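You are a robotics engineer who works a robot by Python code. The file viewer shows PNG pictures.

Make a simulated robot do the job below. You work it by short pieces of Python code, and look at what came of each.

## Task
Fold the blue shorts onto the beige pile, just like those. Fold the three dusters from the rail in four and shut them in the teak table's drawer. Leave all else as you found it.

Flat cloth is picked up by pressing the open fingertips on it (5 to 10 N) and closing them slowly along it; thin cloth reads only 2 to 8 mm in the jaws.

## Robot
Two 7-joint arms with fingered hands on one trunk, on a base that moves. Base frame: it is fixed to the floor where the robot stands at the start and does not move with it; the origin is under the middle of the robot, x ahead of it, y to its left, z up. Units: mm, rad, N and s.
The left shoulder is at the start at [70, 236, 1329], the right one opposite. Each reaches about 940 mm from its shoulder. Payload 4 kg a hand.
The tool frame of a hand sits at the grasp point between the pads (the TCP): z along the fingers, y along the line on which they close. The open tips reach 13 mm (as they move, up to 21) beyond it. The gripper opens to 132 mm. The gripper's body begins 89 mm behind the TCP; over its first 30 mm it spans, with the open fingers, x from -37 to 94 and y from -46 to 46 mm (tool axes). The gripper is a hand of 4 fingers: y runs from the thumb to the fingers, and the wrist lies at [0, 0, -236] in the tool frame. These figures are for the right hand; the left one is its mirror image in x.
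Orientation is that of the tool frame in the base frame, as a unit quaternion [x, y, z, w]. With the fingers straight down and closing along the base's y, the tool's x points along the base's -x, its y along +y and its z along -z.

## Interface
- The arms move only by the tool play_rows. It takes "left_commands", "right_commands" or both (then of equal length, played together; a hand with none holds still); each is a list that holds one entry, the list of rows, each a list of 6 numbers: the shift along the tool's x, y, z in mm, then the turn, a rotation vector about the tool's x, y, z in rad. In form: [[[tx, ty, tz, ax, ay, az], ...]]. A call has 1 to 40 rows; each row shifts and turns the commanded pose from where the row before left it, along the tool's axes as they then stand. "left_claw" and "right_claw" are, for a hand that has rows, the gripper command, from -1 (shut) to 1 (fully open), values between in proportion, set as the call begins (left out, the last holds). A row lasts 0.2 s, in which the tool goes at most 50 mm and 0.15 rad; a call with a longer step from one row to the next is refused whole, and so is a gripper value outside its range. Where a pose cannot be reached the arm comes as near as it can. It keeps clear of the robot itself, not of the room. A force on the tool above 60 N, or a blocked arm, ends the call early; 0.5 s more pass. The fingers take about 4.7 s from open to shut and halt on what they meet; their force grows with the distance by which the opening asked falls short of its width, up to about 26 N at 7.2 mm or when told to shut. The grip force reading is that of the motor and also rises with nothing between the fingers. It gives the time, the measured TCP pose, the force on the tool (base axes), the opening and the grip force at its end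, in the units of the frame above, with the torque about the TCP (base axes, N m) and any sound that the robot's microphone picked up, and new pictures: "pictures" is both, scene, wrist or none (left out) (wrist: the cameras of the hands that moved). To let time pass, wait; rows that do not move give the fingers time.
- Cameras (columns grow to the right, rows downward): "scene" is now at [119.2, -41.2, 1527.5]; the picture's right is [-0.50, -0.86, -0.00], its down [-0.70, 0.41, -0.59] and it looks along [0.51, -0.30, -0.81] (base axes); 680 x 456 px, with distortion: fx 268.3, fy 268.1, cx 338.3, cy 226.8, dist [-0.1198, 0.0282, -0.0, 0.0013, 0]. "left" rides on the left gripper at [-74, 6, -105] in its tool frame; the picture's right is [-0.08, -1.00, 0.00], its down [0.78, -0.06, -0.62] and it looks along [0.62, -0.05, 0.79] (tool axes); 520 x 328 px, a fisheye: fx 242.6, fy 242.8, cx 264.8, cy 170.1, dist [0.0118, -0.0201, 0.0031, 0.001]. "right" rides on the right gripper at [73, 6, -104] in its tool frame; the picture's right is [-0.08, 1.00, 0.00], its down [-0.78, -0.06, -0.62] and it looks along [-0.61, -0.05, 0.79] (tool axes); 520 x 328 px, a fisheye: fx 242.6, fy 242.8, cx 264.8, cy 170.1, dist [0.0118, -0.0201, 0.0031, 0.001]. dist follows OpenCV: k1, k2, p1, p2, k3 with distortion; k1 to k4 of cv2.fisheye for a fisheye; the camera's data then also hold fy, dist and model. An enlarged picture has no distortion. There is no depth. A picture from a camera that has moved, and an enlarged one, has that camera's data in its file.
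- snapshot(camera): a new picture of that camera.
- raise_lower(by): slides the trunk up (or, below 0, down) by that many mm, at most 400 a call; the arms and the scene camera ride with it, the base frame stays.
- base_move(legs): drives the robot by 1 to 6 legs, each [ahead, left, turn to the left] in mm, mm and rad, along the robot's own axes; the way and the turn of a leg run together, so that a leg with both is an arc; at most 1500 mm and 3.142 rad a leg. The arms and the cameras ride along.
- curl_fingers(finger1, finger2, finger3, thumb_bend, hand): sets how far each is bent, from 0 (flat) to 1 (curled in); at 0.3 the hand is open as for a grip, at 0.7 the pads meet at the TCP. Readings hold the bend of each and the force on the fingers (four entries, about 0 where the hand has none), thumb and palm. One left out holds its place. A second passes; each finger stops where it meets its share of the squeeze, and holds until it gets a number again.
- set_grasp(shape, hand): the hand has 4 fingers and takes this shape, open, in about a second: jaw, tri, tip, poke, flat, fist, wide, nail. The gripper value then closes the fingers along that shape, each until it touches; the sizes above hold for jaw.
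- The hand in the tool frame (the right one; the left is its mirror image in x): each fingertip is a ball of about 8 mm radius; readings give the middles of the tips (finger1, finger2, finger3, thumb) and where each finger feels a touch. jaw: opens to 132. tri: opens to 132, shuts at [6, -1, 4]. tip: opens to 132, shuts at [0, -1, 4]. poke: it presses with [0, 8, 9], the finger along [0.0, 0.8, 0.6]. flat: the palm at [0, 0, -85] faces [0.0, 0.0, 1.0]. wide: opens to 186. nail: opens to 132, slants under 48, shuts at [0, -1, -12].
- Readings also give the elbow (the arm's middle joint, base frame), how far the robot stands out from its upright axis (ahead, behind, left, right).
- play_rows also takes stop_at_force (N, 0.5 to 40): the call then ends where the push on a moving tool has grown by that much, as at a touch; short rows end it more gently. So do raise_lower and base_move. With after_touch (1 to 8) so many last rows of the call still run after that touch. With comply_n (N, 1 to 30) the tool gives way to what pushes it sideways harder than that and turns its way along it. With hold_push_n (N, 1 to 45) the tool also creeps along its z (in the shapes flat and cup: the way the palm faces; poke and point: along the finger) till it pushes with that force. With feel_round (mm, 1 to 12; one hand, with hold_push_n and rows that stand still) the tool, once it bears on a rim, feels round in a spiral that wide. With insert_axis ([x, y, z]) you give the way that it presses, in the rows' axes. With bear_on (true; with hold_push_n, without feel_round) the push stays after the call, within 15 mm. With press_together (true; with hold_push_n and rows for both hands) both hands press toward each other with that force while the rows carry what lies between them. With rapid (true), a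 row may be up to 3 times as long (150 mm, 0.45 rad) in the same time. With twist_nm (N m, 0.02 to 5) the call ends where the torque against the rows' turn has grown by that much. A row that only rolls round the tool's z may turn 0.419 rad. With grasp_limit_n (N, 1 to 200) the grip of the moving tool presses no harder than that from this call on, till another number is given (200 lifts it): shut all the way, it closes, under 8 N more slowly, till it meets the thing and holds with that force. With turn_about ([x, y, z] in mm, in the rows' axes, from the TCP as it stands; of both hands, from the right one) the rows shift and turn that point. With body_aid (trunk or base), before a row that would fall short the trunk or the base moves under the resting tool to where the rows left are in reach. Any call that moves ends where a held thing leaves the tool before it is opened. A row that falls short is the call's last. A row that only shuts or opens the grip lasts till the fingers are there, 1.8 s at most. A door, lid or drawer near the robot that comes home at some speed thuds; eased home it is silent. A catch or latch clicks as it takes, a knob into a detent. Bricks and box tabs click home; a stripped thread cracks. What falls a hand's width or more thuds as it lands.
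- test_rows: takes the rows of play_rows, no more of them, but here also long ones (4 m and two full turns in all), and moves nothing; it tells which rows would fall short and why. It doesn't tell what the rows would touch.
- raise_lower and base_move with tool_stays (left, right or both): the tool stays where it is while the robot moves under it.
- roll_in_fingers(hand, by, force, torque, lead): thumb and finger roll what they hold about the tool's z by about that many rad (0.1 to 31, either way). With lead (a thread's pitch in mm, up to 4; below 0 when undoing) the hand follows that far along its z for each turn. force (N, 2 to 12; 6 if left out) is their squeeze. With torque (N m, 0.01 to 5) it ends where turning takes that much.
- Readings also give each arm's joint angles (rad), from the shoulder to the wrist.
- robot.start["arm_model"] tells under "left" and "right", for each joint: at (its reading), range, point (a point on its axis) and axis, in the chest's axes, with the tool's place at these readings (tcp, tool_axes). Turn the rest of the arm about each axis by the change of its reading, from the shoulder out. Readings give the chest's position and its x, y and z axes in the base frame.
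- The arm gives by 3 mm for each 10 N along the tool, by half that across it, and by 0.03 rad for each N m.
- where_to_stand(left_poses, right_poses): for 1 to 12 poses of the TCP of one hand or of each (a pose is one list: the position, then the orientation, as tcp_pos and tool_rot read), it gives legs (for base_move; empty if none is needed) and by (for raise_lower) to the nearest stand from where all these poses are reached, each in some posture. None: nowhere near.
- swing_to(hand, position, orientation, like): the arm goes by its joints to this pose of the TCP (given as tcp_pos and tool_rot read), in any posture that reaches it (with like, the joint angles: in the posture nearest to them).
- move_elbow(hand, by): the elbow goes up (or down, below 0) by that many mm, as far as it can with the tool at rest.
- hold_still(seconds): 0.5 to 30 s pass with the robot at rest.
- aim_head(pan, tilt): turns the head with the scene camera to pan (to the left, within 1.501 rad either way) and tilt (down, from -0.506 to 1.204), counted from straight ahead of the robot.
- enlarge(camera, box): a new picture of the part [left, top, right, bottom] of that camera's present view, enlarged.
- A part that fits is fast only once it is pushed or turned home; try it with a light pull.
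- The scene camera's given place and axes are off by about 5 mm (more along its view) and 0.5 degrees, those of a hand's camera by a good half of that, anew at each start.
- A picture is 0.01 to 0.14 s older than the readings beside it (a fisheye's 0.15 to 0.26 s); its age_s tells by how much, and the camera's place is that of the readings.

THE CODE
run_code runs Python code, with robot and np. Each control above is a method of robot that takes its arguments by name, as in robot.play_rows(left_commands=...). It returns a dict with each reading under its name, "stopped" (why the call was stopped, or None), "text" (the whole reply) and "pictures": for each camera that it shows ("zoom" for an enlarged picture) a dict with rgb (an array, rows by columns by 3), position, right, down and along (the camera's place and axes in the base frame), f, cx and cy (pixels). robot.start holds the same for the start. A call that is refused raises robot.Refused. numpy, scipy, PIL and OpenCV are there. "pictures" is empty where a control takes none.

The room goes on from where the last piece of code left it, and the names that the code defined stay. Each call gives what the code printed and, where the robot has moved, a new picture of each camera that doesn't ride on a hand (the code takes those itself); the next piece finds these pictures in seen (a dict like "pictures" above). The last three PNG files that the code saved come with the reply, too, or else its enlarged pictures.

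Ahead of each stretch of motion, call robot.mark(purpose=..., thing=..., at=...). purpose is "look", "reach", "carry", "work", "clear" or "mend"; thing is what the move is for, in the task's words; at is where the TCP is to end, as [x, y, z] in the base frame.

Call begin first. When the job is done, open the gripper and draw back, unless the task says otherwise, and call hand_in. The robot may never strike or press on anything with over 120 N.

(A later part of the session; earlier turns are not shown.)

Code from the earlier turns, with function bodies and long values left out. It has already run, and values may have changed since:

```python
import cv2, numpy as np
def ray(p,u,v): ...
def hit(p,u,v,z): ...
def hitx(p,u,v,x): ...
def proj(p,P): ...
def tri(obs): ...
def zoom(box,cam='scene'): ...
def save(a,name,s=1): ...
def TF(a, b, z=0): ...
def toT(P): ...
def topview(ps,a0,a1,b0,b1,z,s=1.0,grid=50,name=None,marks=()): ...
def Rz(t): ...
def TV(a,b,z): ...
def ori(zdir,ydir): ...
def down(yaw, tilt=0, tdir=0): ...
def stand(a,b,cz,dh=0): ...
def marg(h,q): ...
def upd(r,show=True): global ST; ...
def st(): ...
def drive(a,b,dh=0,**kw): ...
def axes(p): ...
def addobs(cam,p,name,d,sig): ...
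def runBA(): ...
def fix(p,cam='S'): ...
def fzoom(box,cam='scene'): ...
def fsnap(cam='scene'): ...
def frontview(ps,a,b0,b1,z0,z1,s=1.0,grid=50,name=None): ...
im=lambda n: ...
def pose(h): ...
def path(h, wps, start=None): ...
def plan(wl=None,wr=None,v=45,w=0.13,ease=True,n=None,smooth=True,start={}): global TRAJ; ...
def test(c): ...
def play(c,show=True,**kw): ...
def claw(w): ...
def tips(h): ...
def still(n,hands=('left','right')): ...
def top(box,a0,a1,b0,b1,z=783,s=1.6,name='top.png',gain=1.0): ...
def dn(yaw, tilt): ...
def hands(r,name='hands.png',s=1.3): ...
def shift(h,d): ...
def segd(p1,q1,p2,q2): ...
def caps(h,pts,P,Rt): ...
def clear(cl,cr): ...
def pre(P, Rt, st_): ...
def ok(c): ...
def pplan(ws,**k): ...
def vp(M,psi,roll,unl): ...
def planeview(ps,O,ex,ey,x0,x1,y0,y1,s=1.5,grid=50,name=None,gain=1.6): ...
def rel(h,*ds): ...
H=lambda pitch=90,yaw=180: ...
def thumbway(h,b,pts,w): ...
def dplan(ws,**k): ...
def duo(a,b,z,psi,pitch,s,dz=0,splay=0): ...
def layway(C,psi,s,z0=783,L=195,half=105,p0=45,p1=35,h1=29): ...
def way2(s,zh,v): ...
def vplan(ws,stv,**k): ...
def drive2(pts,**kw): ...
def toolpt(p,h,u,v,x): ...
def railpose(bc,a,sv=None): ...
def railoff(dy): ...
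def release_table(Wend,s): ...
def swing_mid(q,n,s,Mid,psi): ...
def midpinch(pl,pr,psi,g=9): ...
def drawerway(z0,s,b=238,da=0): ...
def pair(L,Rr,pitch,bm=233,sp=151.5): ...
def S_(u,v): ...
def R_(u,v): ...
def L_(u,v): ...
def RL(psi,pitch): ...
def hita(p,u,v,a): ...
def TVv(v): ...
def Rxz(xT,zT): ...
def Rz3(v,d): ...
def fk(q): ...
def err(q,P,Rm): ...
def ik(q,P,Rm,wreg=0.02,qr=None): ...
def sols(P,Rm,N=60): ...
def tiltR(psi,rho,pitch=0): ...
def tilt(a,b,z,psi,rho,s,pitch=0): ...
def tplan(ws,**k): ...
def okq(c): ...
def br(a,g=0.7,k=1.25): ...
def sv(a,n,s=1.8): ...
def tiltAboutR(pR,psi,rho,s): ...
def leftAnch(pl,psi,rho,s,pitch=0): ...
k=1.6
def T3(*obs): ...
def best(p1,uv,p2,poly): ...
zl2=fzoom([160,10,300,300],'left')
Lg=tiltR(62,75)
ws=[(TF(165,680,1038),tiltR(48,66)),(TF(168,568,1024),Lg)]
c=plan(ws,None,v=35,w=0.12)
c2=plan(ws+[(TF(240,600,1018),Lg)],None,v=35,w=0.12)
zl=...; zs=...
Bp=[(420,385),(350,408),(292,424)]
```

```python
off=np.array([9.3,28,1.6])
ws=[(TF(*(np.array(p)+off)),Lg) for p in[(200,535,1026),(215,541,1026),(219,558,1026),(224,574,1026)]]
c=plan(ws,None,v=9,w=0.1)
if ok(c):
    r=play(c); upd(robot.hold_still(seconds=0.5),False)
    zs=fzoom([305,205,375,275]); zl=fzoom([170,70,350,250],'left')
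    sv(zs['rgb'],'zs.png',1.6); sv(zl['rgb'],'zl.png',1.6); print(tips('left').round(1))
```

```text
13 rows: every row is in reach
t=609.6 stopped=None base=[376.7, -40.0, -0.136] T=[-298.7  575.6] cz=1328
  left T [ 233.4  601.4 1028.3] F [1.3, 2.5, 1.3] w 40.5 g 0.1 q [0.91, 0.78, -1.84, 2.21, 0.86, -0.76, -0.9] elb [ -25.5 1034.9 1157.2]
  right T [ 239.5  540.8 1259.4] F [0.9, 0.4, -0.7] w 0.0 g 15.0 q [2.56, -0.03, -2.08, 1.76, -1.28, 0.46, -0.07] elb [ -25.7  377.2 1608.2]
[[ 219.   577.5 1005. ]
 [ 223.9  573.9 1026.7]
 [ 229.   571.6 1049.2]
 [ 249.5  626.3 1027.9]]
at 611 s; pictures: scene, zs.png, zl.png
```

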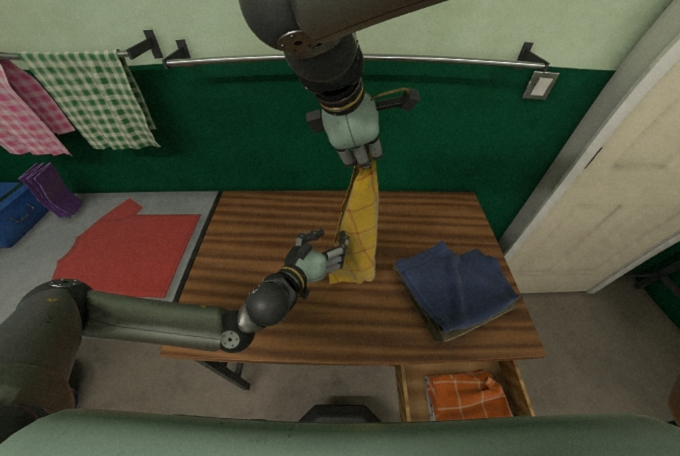

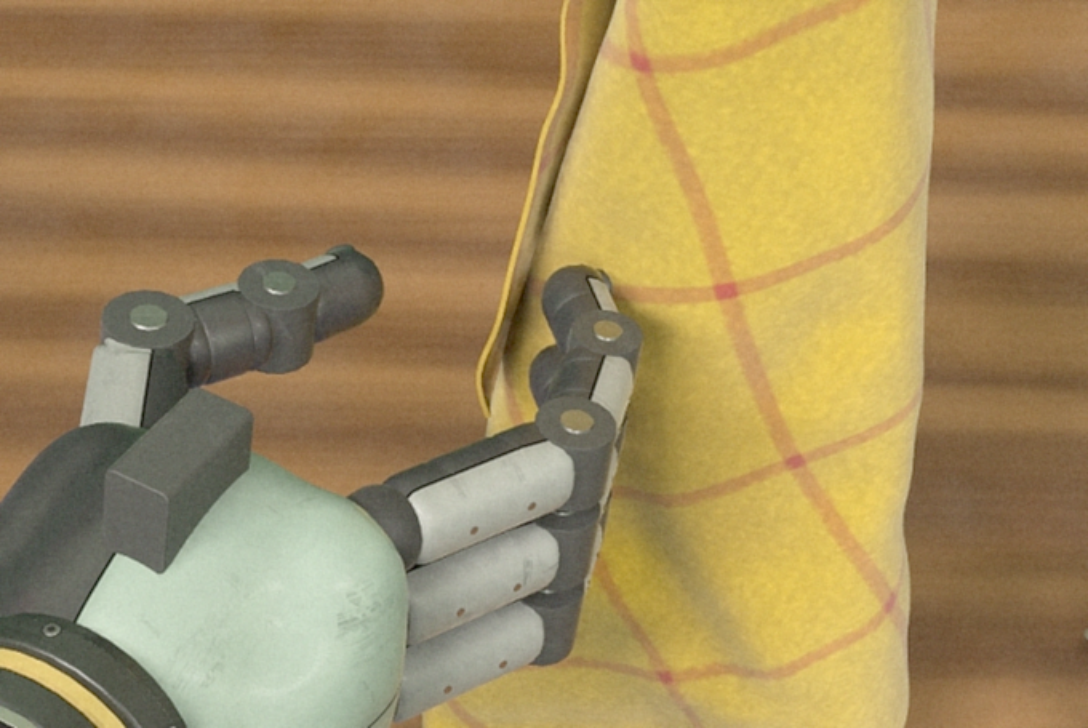

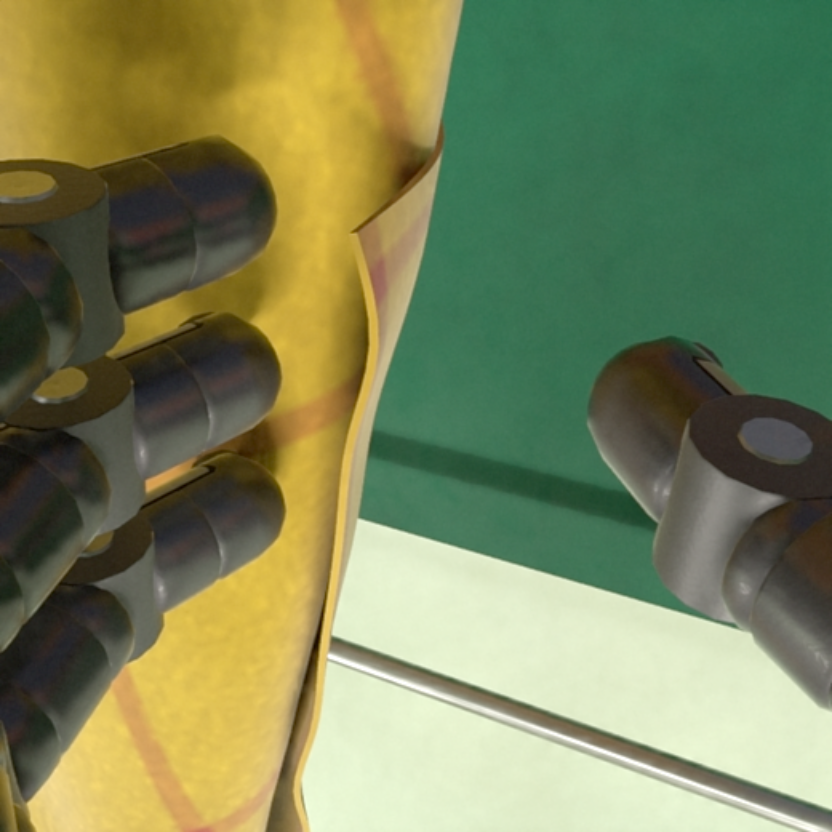

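```python
ws=[(TF(*(np.array(p)+off)),Lg) for p in[(205,552,1020),(178,548,990),(182,575,960),(205,585,956)]]
c=plan(ws,None,v=16,w=0.1)
if ok(c):
    r=play(c); upd(robot.hold_still(seconds=0.7),False)
    zs=fzoom([305,210,385,290]); zl=fzoom([130,70,350,290],'left')
    sv(zs['rgb'],'zs.png',1.6); sv(zl['rgb'],'zl.png',1.6); print(tips('left').round(1))
```

```text
11 rows: every row is in reach
t=613.4 stopped=None base=[376.7, -40.0, -0.136] T=[-298.7  575.6] cz=1328
  left T [215.4 613.5 957.3] F [1.3, 2.5, 1.2] w 40.5 g 0.1 q [0.78, 0.75, -1.9, 2.07, 0.98, -0.58, -0.93] elb [ -46.8 1027.6 1126. ]
  right T [ 239.4  540.9 1259.4] F [1.0, 0.4, -0.7] w 0.0 g 14.8 q [2.56, -0.03, -2.08, 1.76, -1.28, 0.46, -0.07] elb [ -25.7  377.2 1608.2]
[[201.3 589.3 934.2]
 [206.1 585.8 956. ]
 [211.  583.6 978.5]
 [231.2 638.4 957.3]]
at 614 s; pictures: scene, zs.png, zl.png
```

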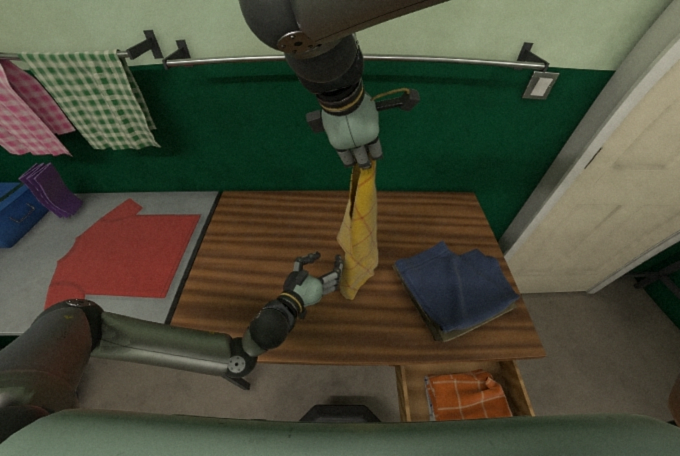

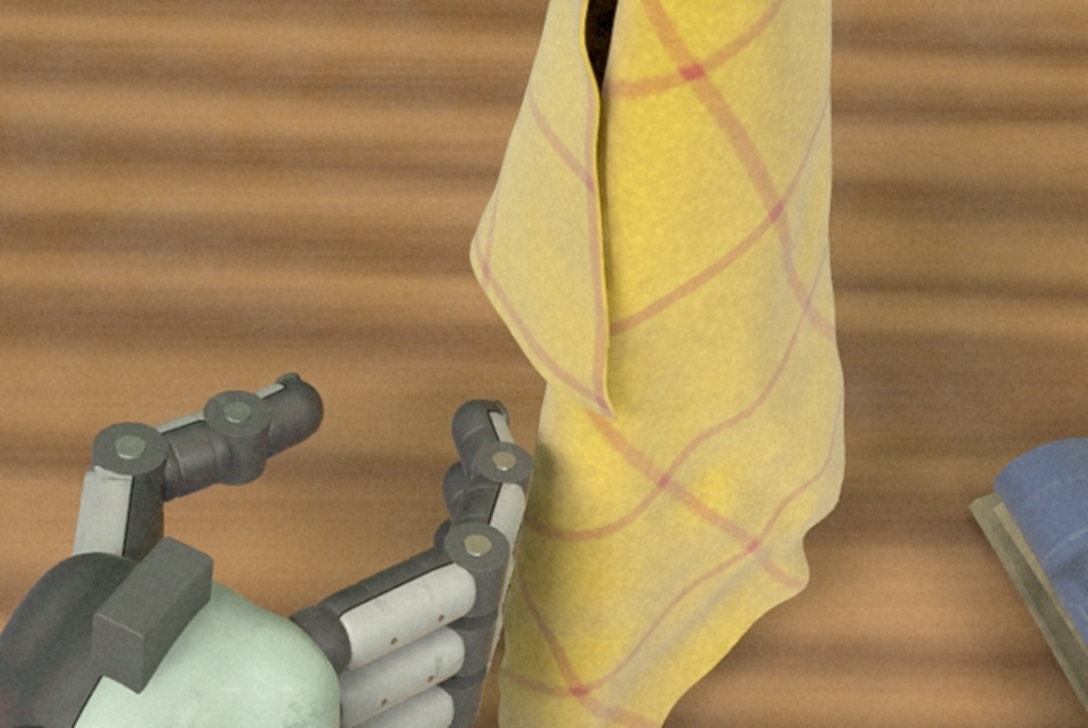

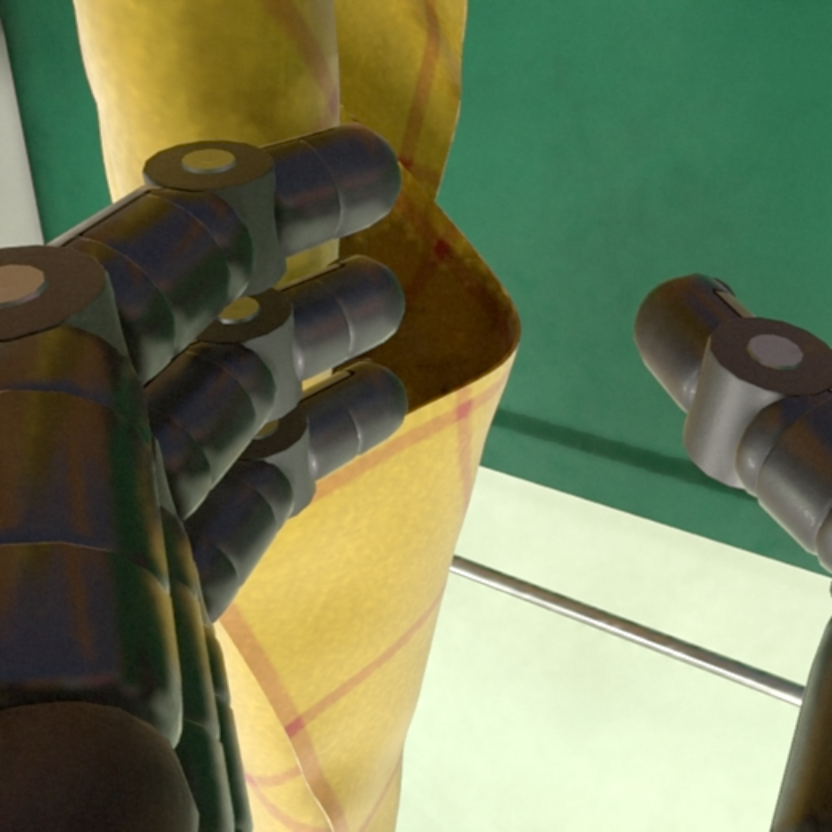

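```python
ws=[(TF(*(np.array(p)+off)),Lg) for p in[(228,578,955),(232,555,955),(232,530,957)]]
c=plan(ws,None,v=14,w=0.1)
if ok(c):
    r=play(c); upd(robot.hold_still(seconds=0.5),False)
    zs=fzoom([320,205,400,285]); zl=fzoom([150,70,370,290],'left')
    sv(zs['rgb'],'zs.png',1.6); sv(zl['rgb'],'zl.png',1.6); print(tips('left').round(1))
```

```text
8 rows: every row is in reach
t=616.2 stopped=None base=[376.7, -40.0, -0.136] T=[-298.7  575.6] cz=1327
  left T [240.6 557.2 958.9] F [1.2, 2.4, 1.4] w 40.5 g 0.0 q [0.81, 0.6, -1.86, 1.96, 0.92, -0.67, -0.9] elb [ -18.   982.3 1109.9]
  right T [ 239.5  540.4 1259.4] F [0.8, -0.1, -0.4] w 0.0 g 14.8 q [2.56, -0.03, -2.08, 1.75, -1.28, 0.47, -0.07] elb [ -26.5  376.8 1607.9]
[[225.9 533.3 935.4]
 [230.6 529.7 957.2]
 [235.6 527.5 979.7]
 [256.4 582.1 958.5]]
at 617 s; pictures: scene, zs.png, zl.png
```

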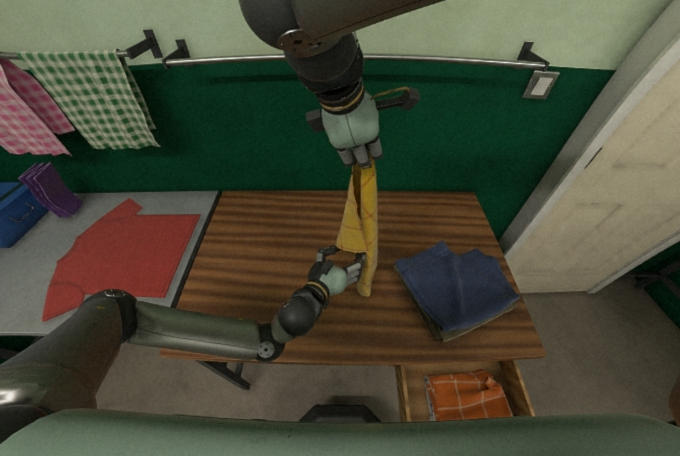

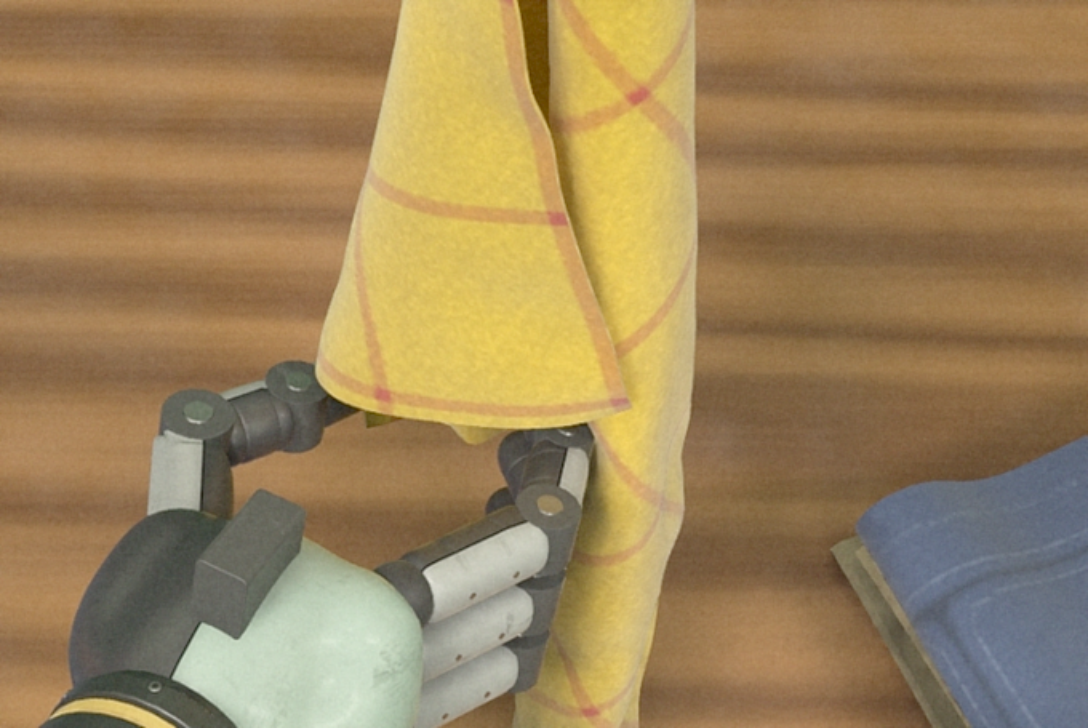

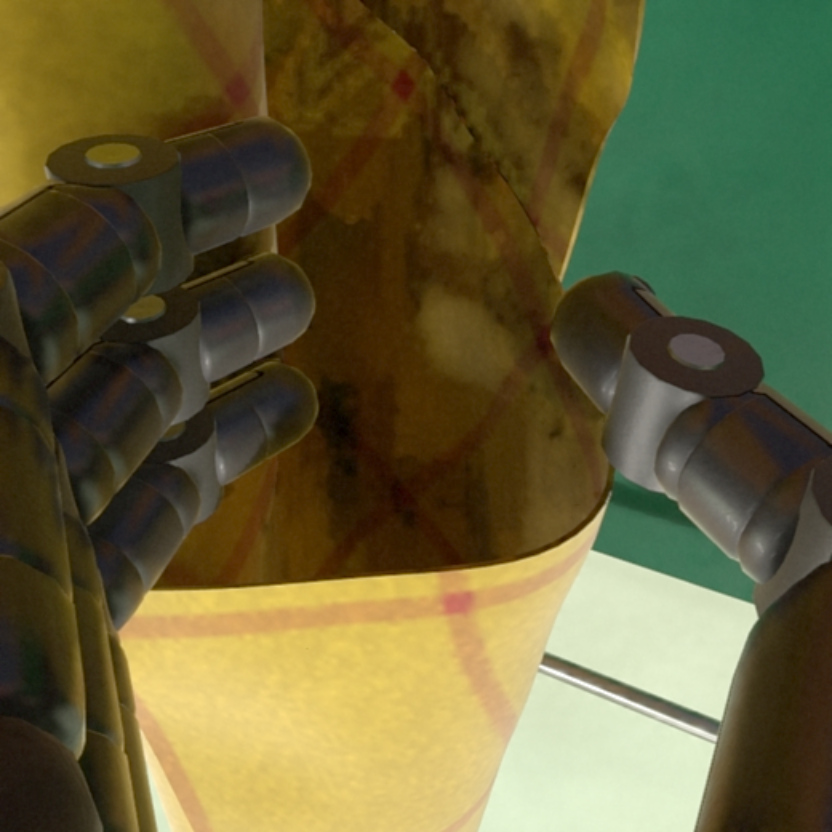

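```python
ws=[(TF(*(np.array(p)+off)),Lg) for p in[(222,572,955),(180,580,962),(160,560,1040),(190,548,1150)]]
c=plan(ws,None,v=26,w=0.1)
if ok(c):
    r=play(c); upd(robot.hold_still(seconds=0.7),False)
    zs=fzoom([320,165,400,245]); zl=fzoom([170,70,350,250],'left')
    sv(zs['rgb'],'zs.png',1.6); sv(zl['rgb'],'zl.png',1.6); print(tips('left').round(1))
```

```text
13 rows: every row is in reach
t=622.0 stopped=None base=[376.7, -40.0, -0.136] T=[-298.7  575.6] cz=1327
  left T [ 202.4  576.2 1151.8] F [1.6, 2.1, 1.5] w 40.5 g 0.1 q [1.01, 0.7, -1.72, 2.48, 0.98, -1.12, -1.14] elb [   6.8 1012.1 1171.1]
  right T [ 239.3  540.6 1259.6] F [0.7, 0.2, -0.5] w 0.0 g 15.5 q [2.56, -0.03, -2.08, 1.75, -1.28, 0.47, -0.07] elb [ -26.5  376.8 1607.9]
[[ 187.7  552.2 1128.2]
 [ 192.5  548.6 1149.9]
 [ 197.7  546.4 1172.4]
 [ 218.3  601.  1150.9]]
at 623 s; pictures: scene, zs.png, zl.png
```

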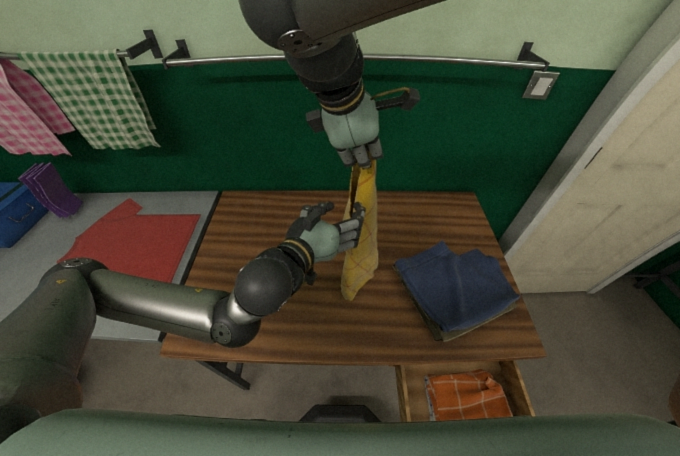

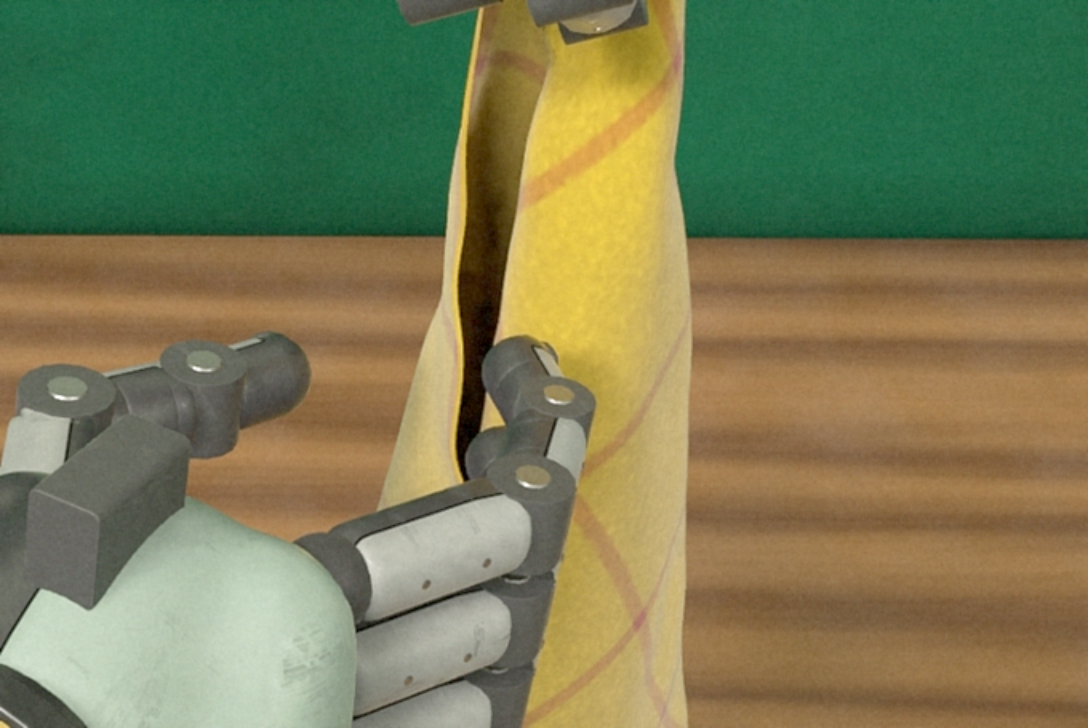

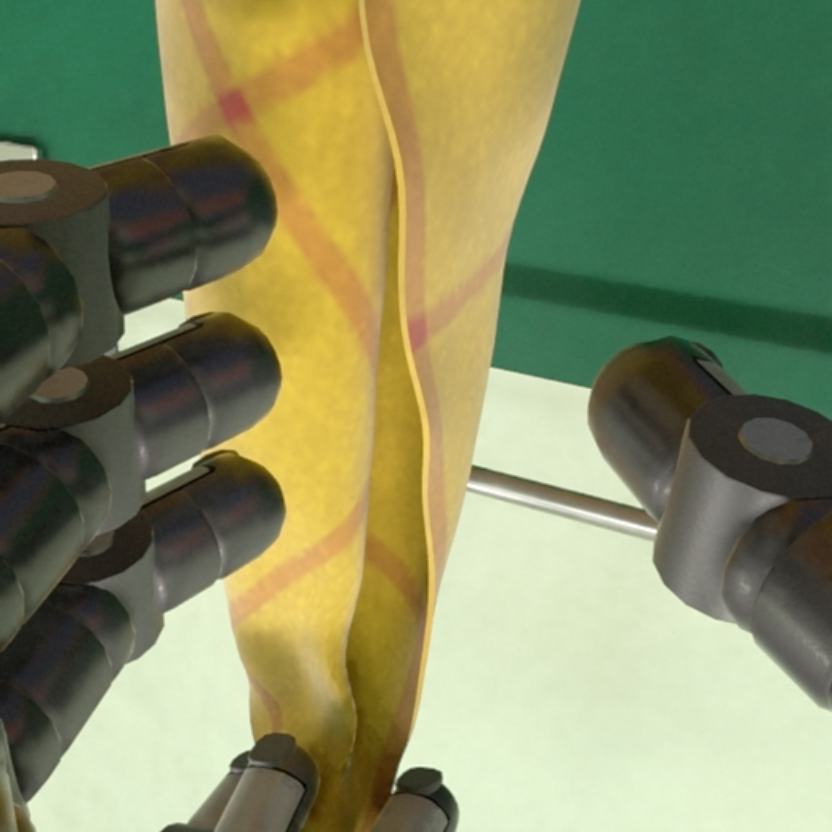

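```python
Ep=[(362,0),(395,150),(402,300),(425,420),(432,580),(418,710),(395,780)]
for uv in[(462,470),(461,400),(458,300),(465,200),(467,120),(477,30)]: print('E',uv,best(zs,uv,zl,Ep))
Tp=[(395,170),(378,330),(366,500),(350,650),(355,720)]
for uv in[(482,420),(500,330),(512,240),(525,150),(545,70)]: print('tube flank',uv,best(zs,uv,zl,Tp))
print('stripe',best(zs,(560,182),zl,[(365,515),(300,565),(235,610)]),best(zs,(600,155),zl,[(365,515),(300,565),(235,610)]))
print(tips('right').round())
```

```text
E (462, 470) (array([ 223.2,  555.7, 1114.7]), 0.0, array([386., 109.]))
E (461, 400) (array([ 228.1,  556.5, 1133.2]), 0.1, array([399., 238.]))
E (458, 300) (array([ 235.1,  557.9, 1158.3]), 0.0, array([419., 387.]))
E (465, 200) (array([ 243.6,  557. , 1180.7]), 0.0, array([428., 492.]))
E (467, 120) (array([ 247.8,  557.2, 1199.6]), 0.0, array([432., 574.]))
E (477, 30) (array([ 249.9,  555.9, 1221.9]), 0.0, array([423., 665.]))
tube flank (482, 420) (array([ 231.8,  551.9, 1123.6]), 0.9, array([395., 170.]))
tube flank (500, 330) (array([ 239.5,  547.6, 1144.8]), 0.1, array([382., 291.]))
tube flank (512, 240) (array([ 240.6,  546.2, 1171.5]), 0.1, array([371., 436.]))
tube flank (525, 150) (array([ 242. ,  544.6, 1196.1]), 0.1, array([360., 552.]))
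tube flank (545, 70) (array([ 246.3,  541.2, 1214.4]), 0.1, array([353., 619.]))
stripe (array([ 231. ,  537.7, 1196.6]), 0.0, array([298., 567.])) (array([ 230.7,  529.8, 1204.3]), 0.0, array([262., 591.]))
[[ 247.  520. 1268.]
 [ 232.  536. 1247.]
 [ 246.  563. 1254.]
 [ 241.  540. 1258.]]
at 623 s; pictures: none, as the robot has not moved
```

```python
ws=[(TF(*(np.array(p)+off)),Lg) for p in[(212,547.5,1178),(238,547.5,1178),(255,553,1178),(262,566,1176)]]
c=plan(ws,None,v=11,w=0.1)
if ok(c):
    r=play(c); upd(robot.hold_still(seconds=0.5),False)
    zs=fzoom([310,160,400,250]); zl=fzoom([170,30,370,250],'left')
    sv(zs['rgb'],'zs.png',1.6); sv(zl['rgb'],'zl.png',1.6); print(tips('left').round(1))
```

```text
11 rows: every row is in reach
t=626.5 stopped=None base=[376.7, -40.0, -0.136] T=[-298.7  575.6] cz=1327
  left T [ 269.8  594.4 1177.7] F [1.3, 2.0, 1.2] w 40.5 g 0.0 q [1.1, 0.85, -1.36, 2.36, -0.08, -1.03, -0.2] elb [  -3.7 1052.  1217.9]
  right T [ 239.3  541.  1259.5] F [0.7, 0.2, -0.5] w 0.0 g 15.0 q [2.56, -0.02, -2.08, 1.76, -1.28, 0.46, -0.07] elb [ -26.6  377.1 1608. ]
[[ 255.6  570.2 1154.1]
 [ 260.4  566.6 1175.8]
 [ 265.5  564.3 1198.3]
 [ 285.7  619.2 1177.2]]
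at 628 s; pictures: scene, zs.png, zl.png
```

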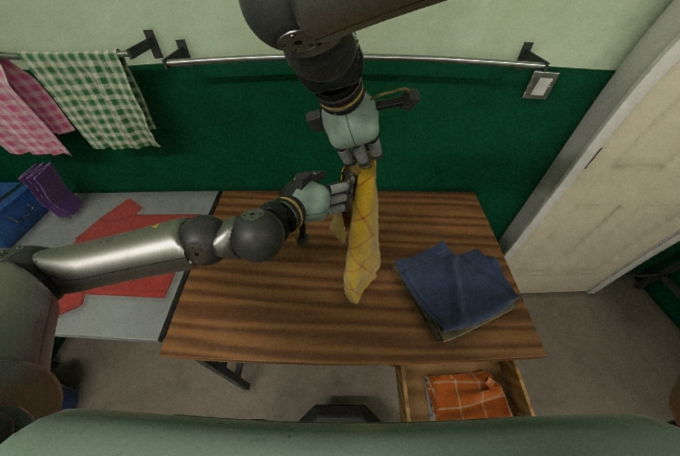

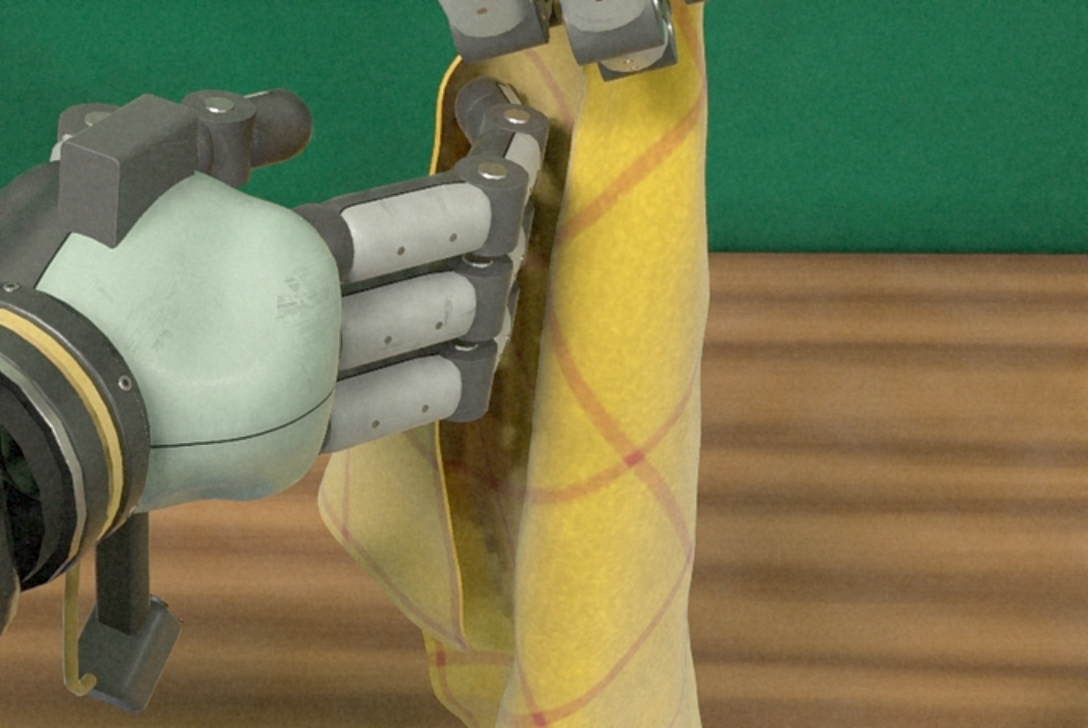

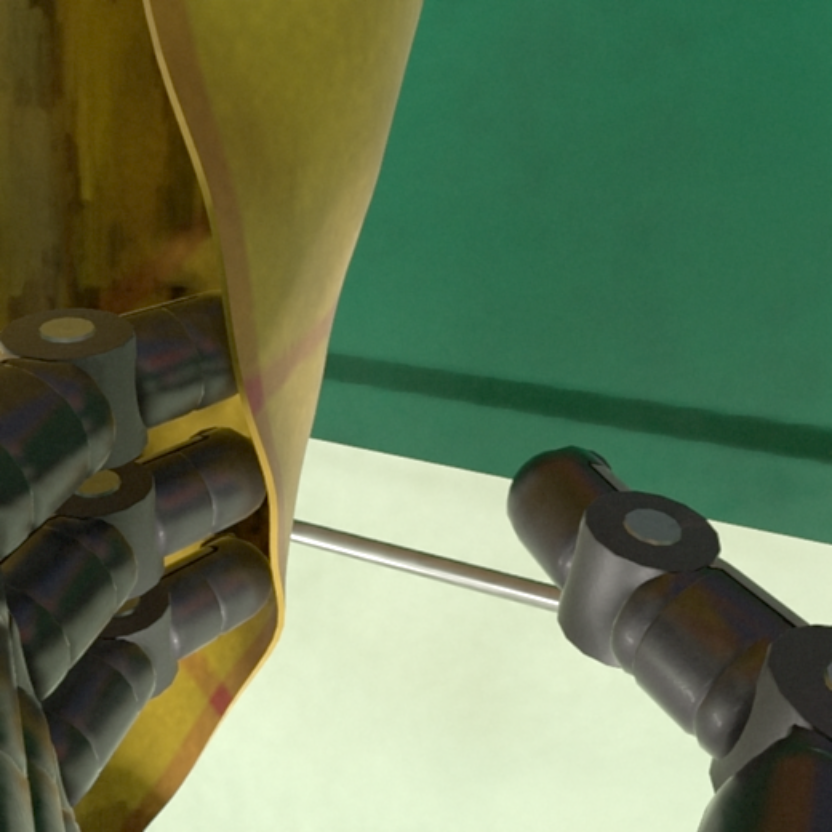

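```python
zl=fzoom([140,0,340,170],'left'); sv(zl['rgb'],'zl.png',1.6)
o,d=ray(zs,465/k,650/k); print([toT(o+d*t).round() for t in(620,640,660,680)])
```

```text
[array([ 213.,  567., 1045.]), array([ 225.,  566., 1029.]), array([ 238.,  566., 1013.]), array([250., 566., 997.])]
at 630 s; pictures: zl.png
```

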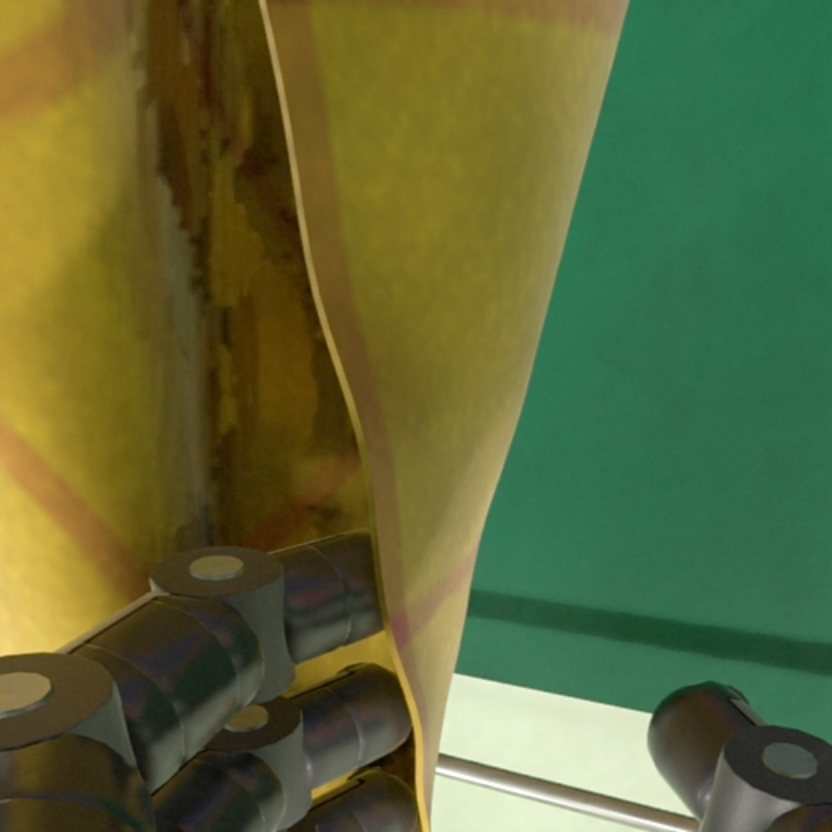

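```python
ws=[(TF(*(np.array(p)+off)),Lg) for p in[(268,565,1150),(268,564,1090),(267,566,1028)]]
c=plan(ws,None,v=14,w=0.1)
if ok(c):
    r=play(c); upd(robot.hold_still(seconds=0.5),False)
    zs=fzoom([305,195,385,275]); zl=fzoom([150,50,350,250],'left')
    sv(zs['rgb'],'zs.png',1.6); sv(zl['rgb'],'zl.png',1.6); print(tips('left').round(1))
```

```text
13 rows: every row is in reach
t=633.2 stopped=None base=[376.7, -40.0, -0.136] T=[-298.7  575.6] cz=1328
  left T [ 276.6  593.5 1029.9] F [1.2, 2.3, 1.5] w 40.5 g 0.0 q [0.83, 0.77, -1.61, 2.11, 0.59, -0.73, -0.77] elb [ -31.9 1029.6 1144. ]
  right T [ 239.4  540.8 1259.4] F [0.5, 0.1, -0.7] w 0.0 g 15.0 q [2.56, -0.03, -2.08, 1.76, -1.28, 0.46, -0.07] elb [ -25.8  377.  1608. ]
[[ 262.   569.7 1006.5]
 [ 266.9  566.1 1028.2]
 [ 272.   563.9 1050.7]
 [ 292.6  618.5 1029.4]]
at 634 s; pictures: scene, zs.png, zl.png
```

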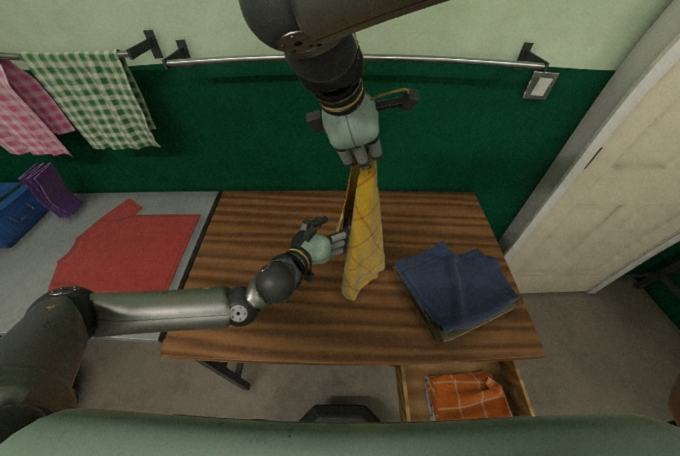

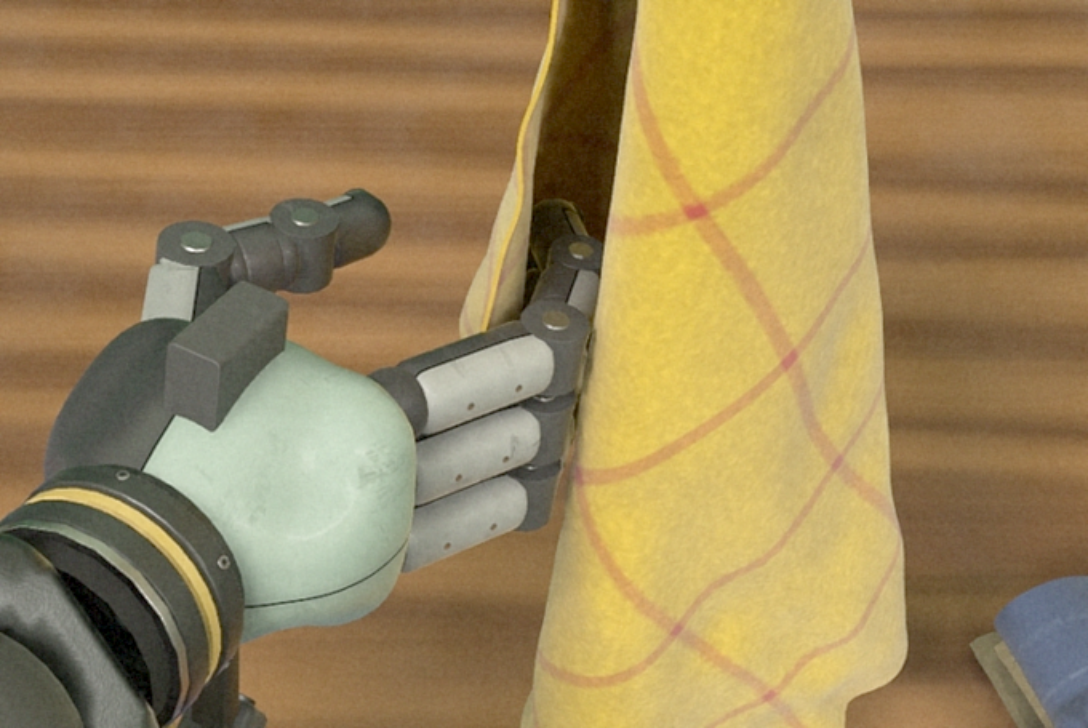

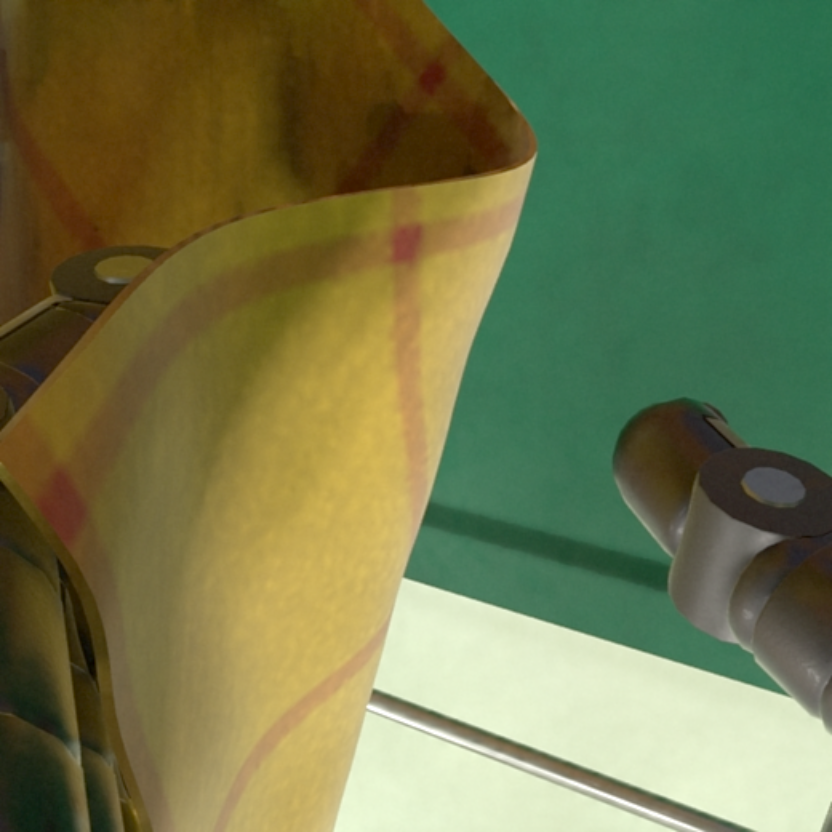

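```python
ws=[(TF(*(np.array(p)+off)),Lg) for p in[(236,566,1026)]]
c=plan(ws,None,v=10,w=0.1,ease=False)
if ok(c):
    r=play(c); upd(robot.hold_still(seconds=0.5),False)
    zs=fzoom([305,205,385,285]); zl=fzoom([130,50,330,250],'left')
    sv(zs['rgb'],'zs.png',1.6); sv(zl['rgb'],'zl.png',1.6); print(tips('left').round(1))
```

```text
4 rows: every row is in reach
t=635.3 stopped=None base=[376.7, -40.0, -0.136] T=[-298.7  575.6] cz=1328
  left T [ 245.2  594.2 1027. ] F [1.5, 2.1, 1.5] w 40.5 g 0.0 q [0.78, 0.77, -1.66, 2.17, 0.75, -0.74, -0.92] elb [ -43.  1030.1 1132. ]
  right T [ 239.4  540.7 1259.3] F [0.4, 0.0, -0.6] w 0.0 g 15.6 q [2.56, -0.03, -2.08, 1.76, -1.28, 0.46, -0.07] elb [ -25.8  377.  1608. ]
[[ 231.4  570.2 1004. ]
 [ 236.2  566.7 1025.7]
 [ 241.2  564.5 1048.2]
 [ 261.5  619.2 1026.9]]
at 636 s; pictures: scene, zs.png, zl.png
```

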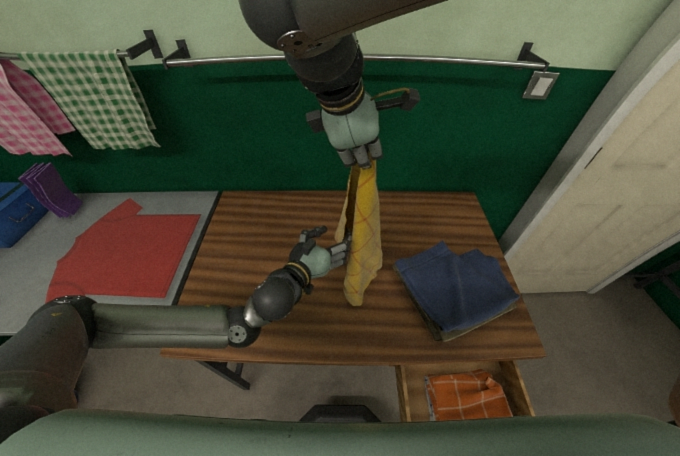

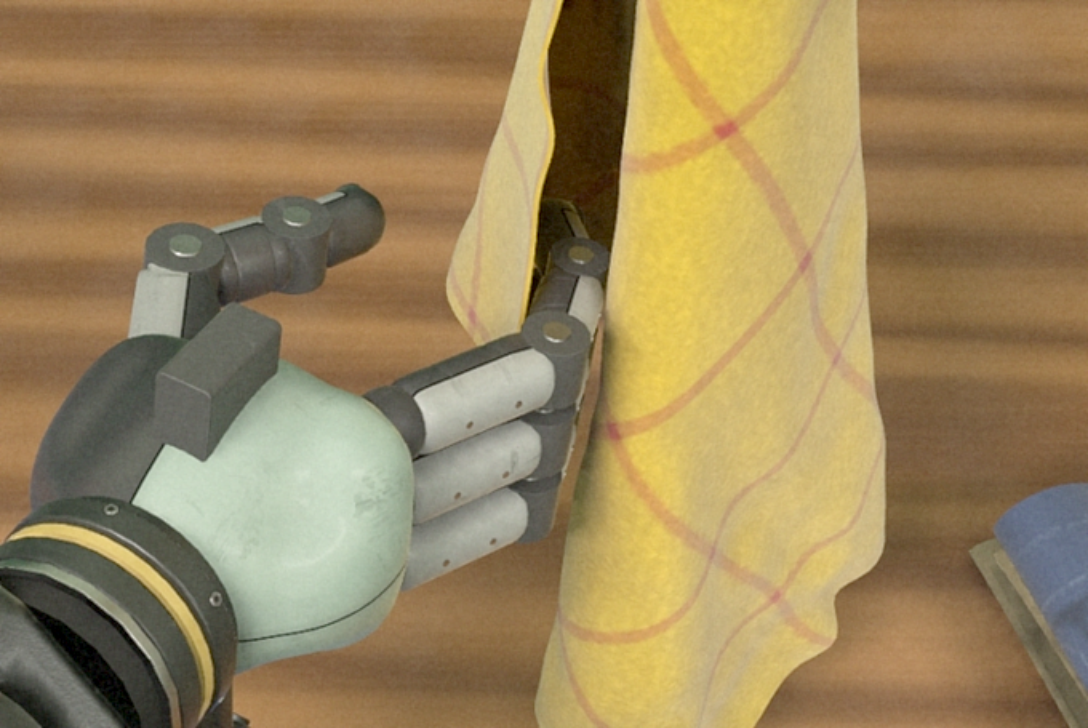

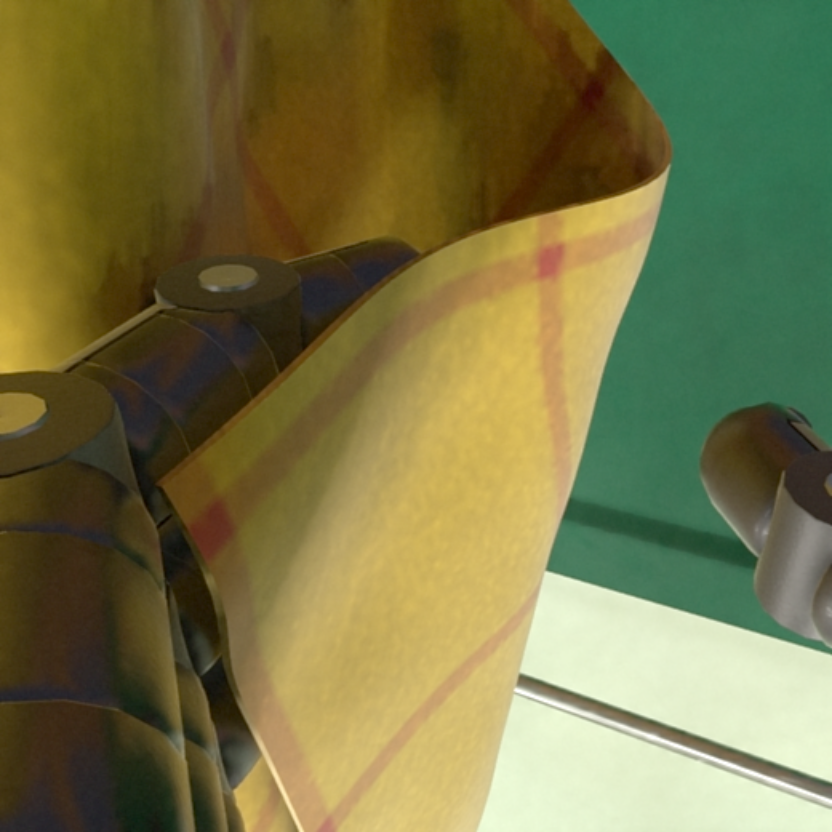

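```python
ws=[(TF(*(np.array(p)+off)),Lg) for p in[(216,568,1027)]]
c=plan(ws,None,v=10,w=0.1,ease=False)
if ok(c):
    r=play(c)
    zs=fzoom([305,205,385,285]); zl=fzoom([130,50,330,250],'left')
    sv(zs['rgb'],'zs.png',1.6); sv(zl['rgb'],'zl.png',1.6); print(tips('left').round(1))
```

```text
3 rows: every row is in reach
t=637.2 stopped=None base=[376.7, -40.0, -0.136] T=[-298.7  575.6] cz=1328
  left T [ 225.2  596.3 1028.6] F [1.3, 2.0, 1.5] w 40.5 g 0.1 q [0.74, 0.78, -1.67, 2.22, 0.81, -0.73, -0.99] elb [ -52.6 1034.1 1127. ]
  right T [ 239.3  540.9 1259.5] F [0.4, 0.2, -0.4] w 0.0 g 14.9 q [2.56, -0.03, -2.08, 1.75, -1.28, 0.46, -0.07] elb [ -25.8  377.  1608. ]
[[ 210.7  572.3 1005.3]
 [ 215.5  568.8 1027.1]
 [ 220.5  566.6 1049.6]
 [ 241.4  621.1 1028.2]]
at 638 s; pictures: scene, zs.png, zl.png
```

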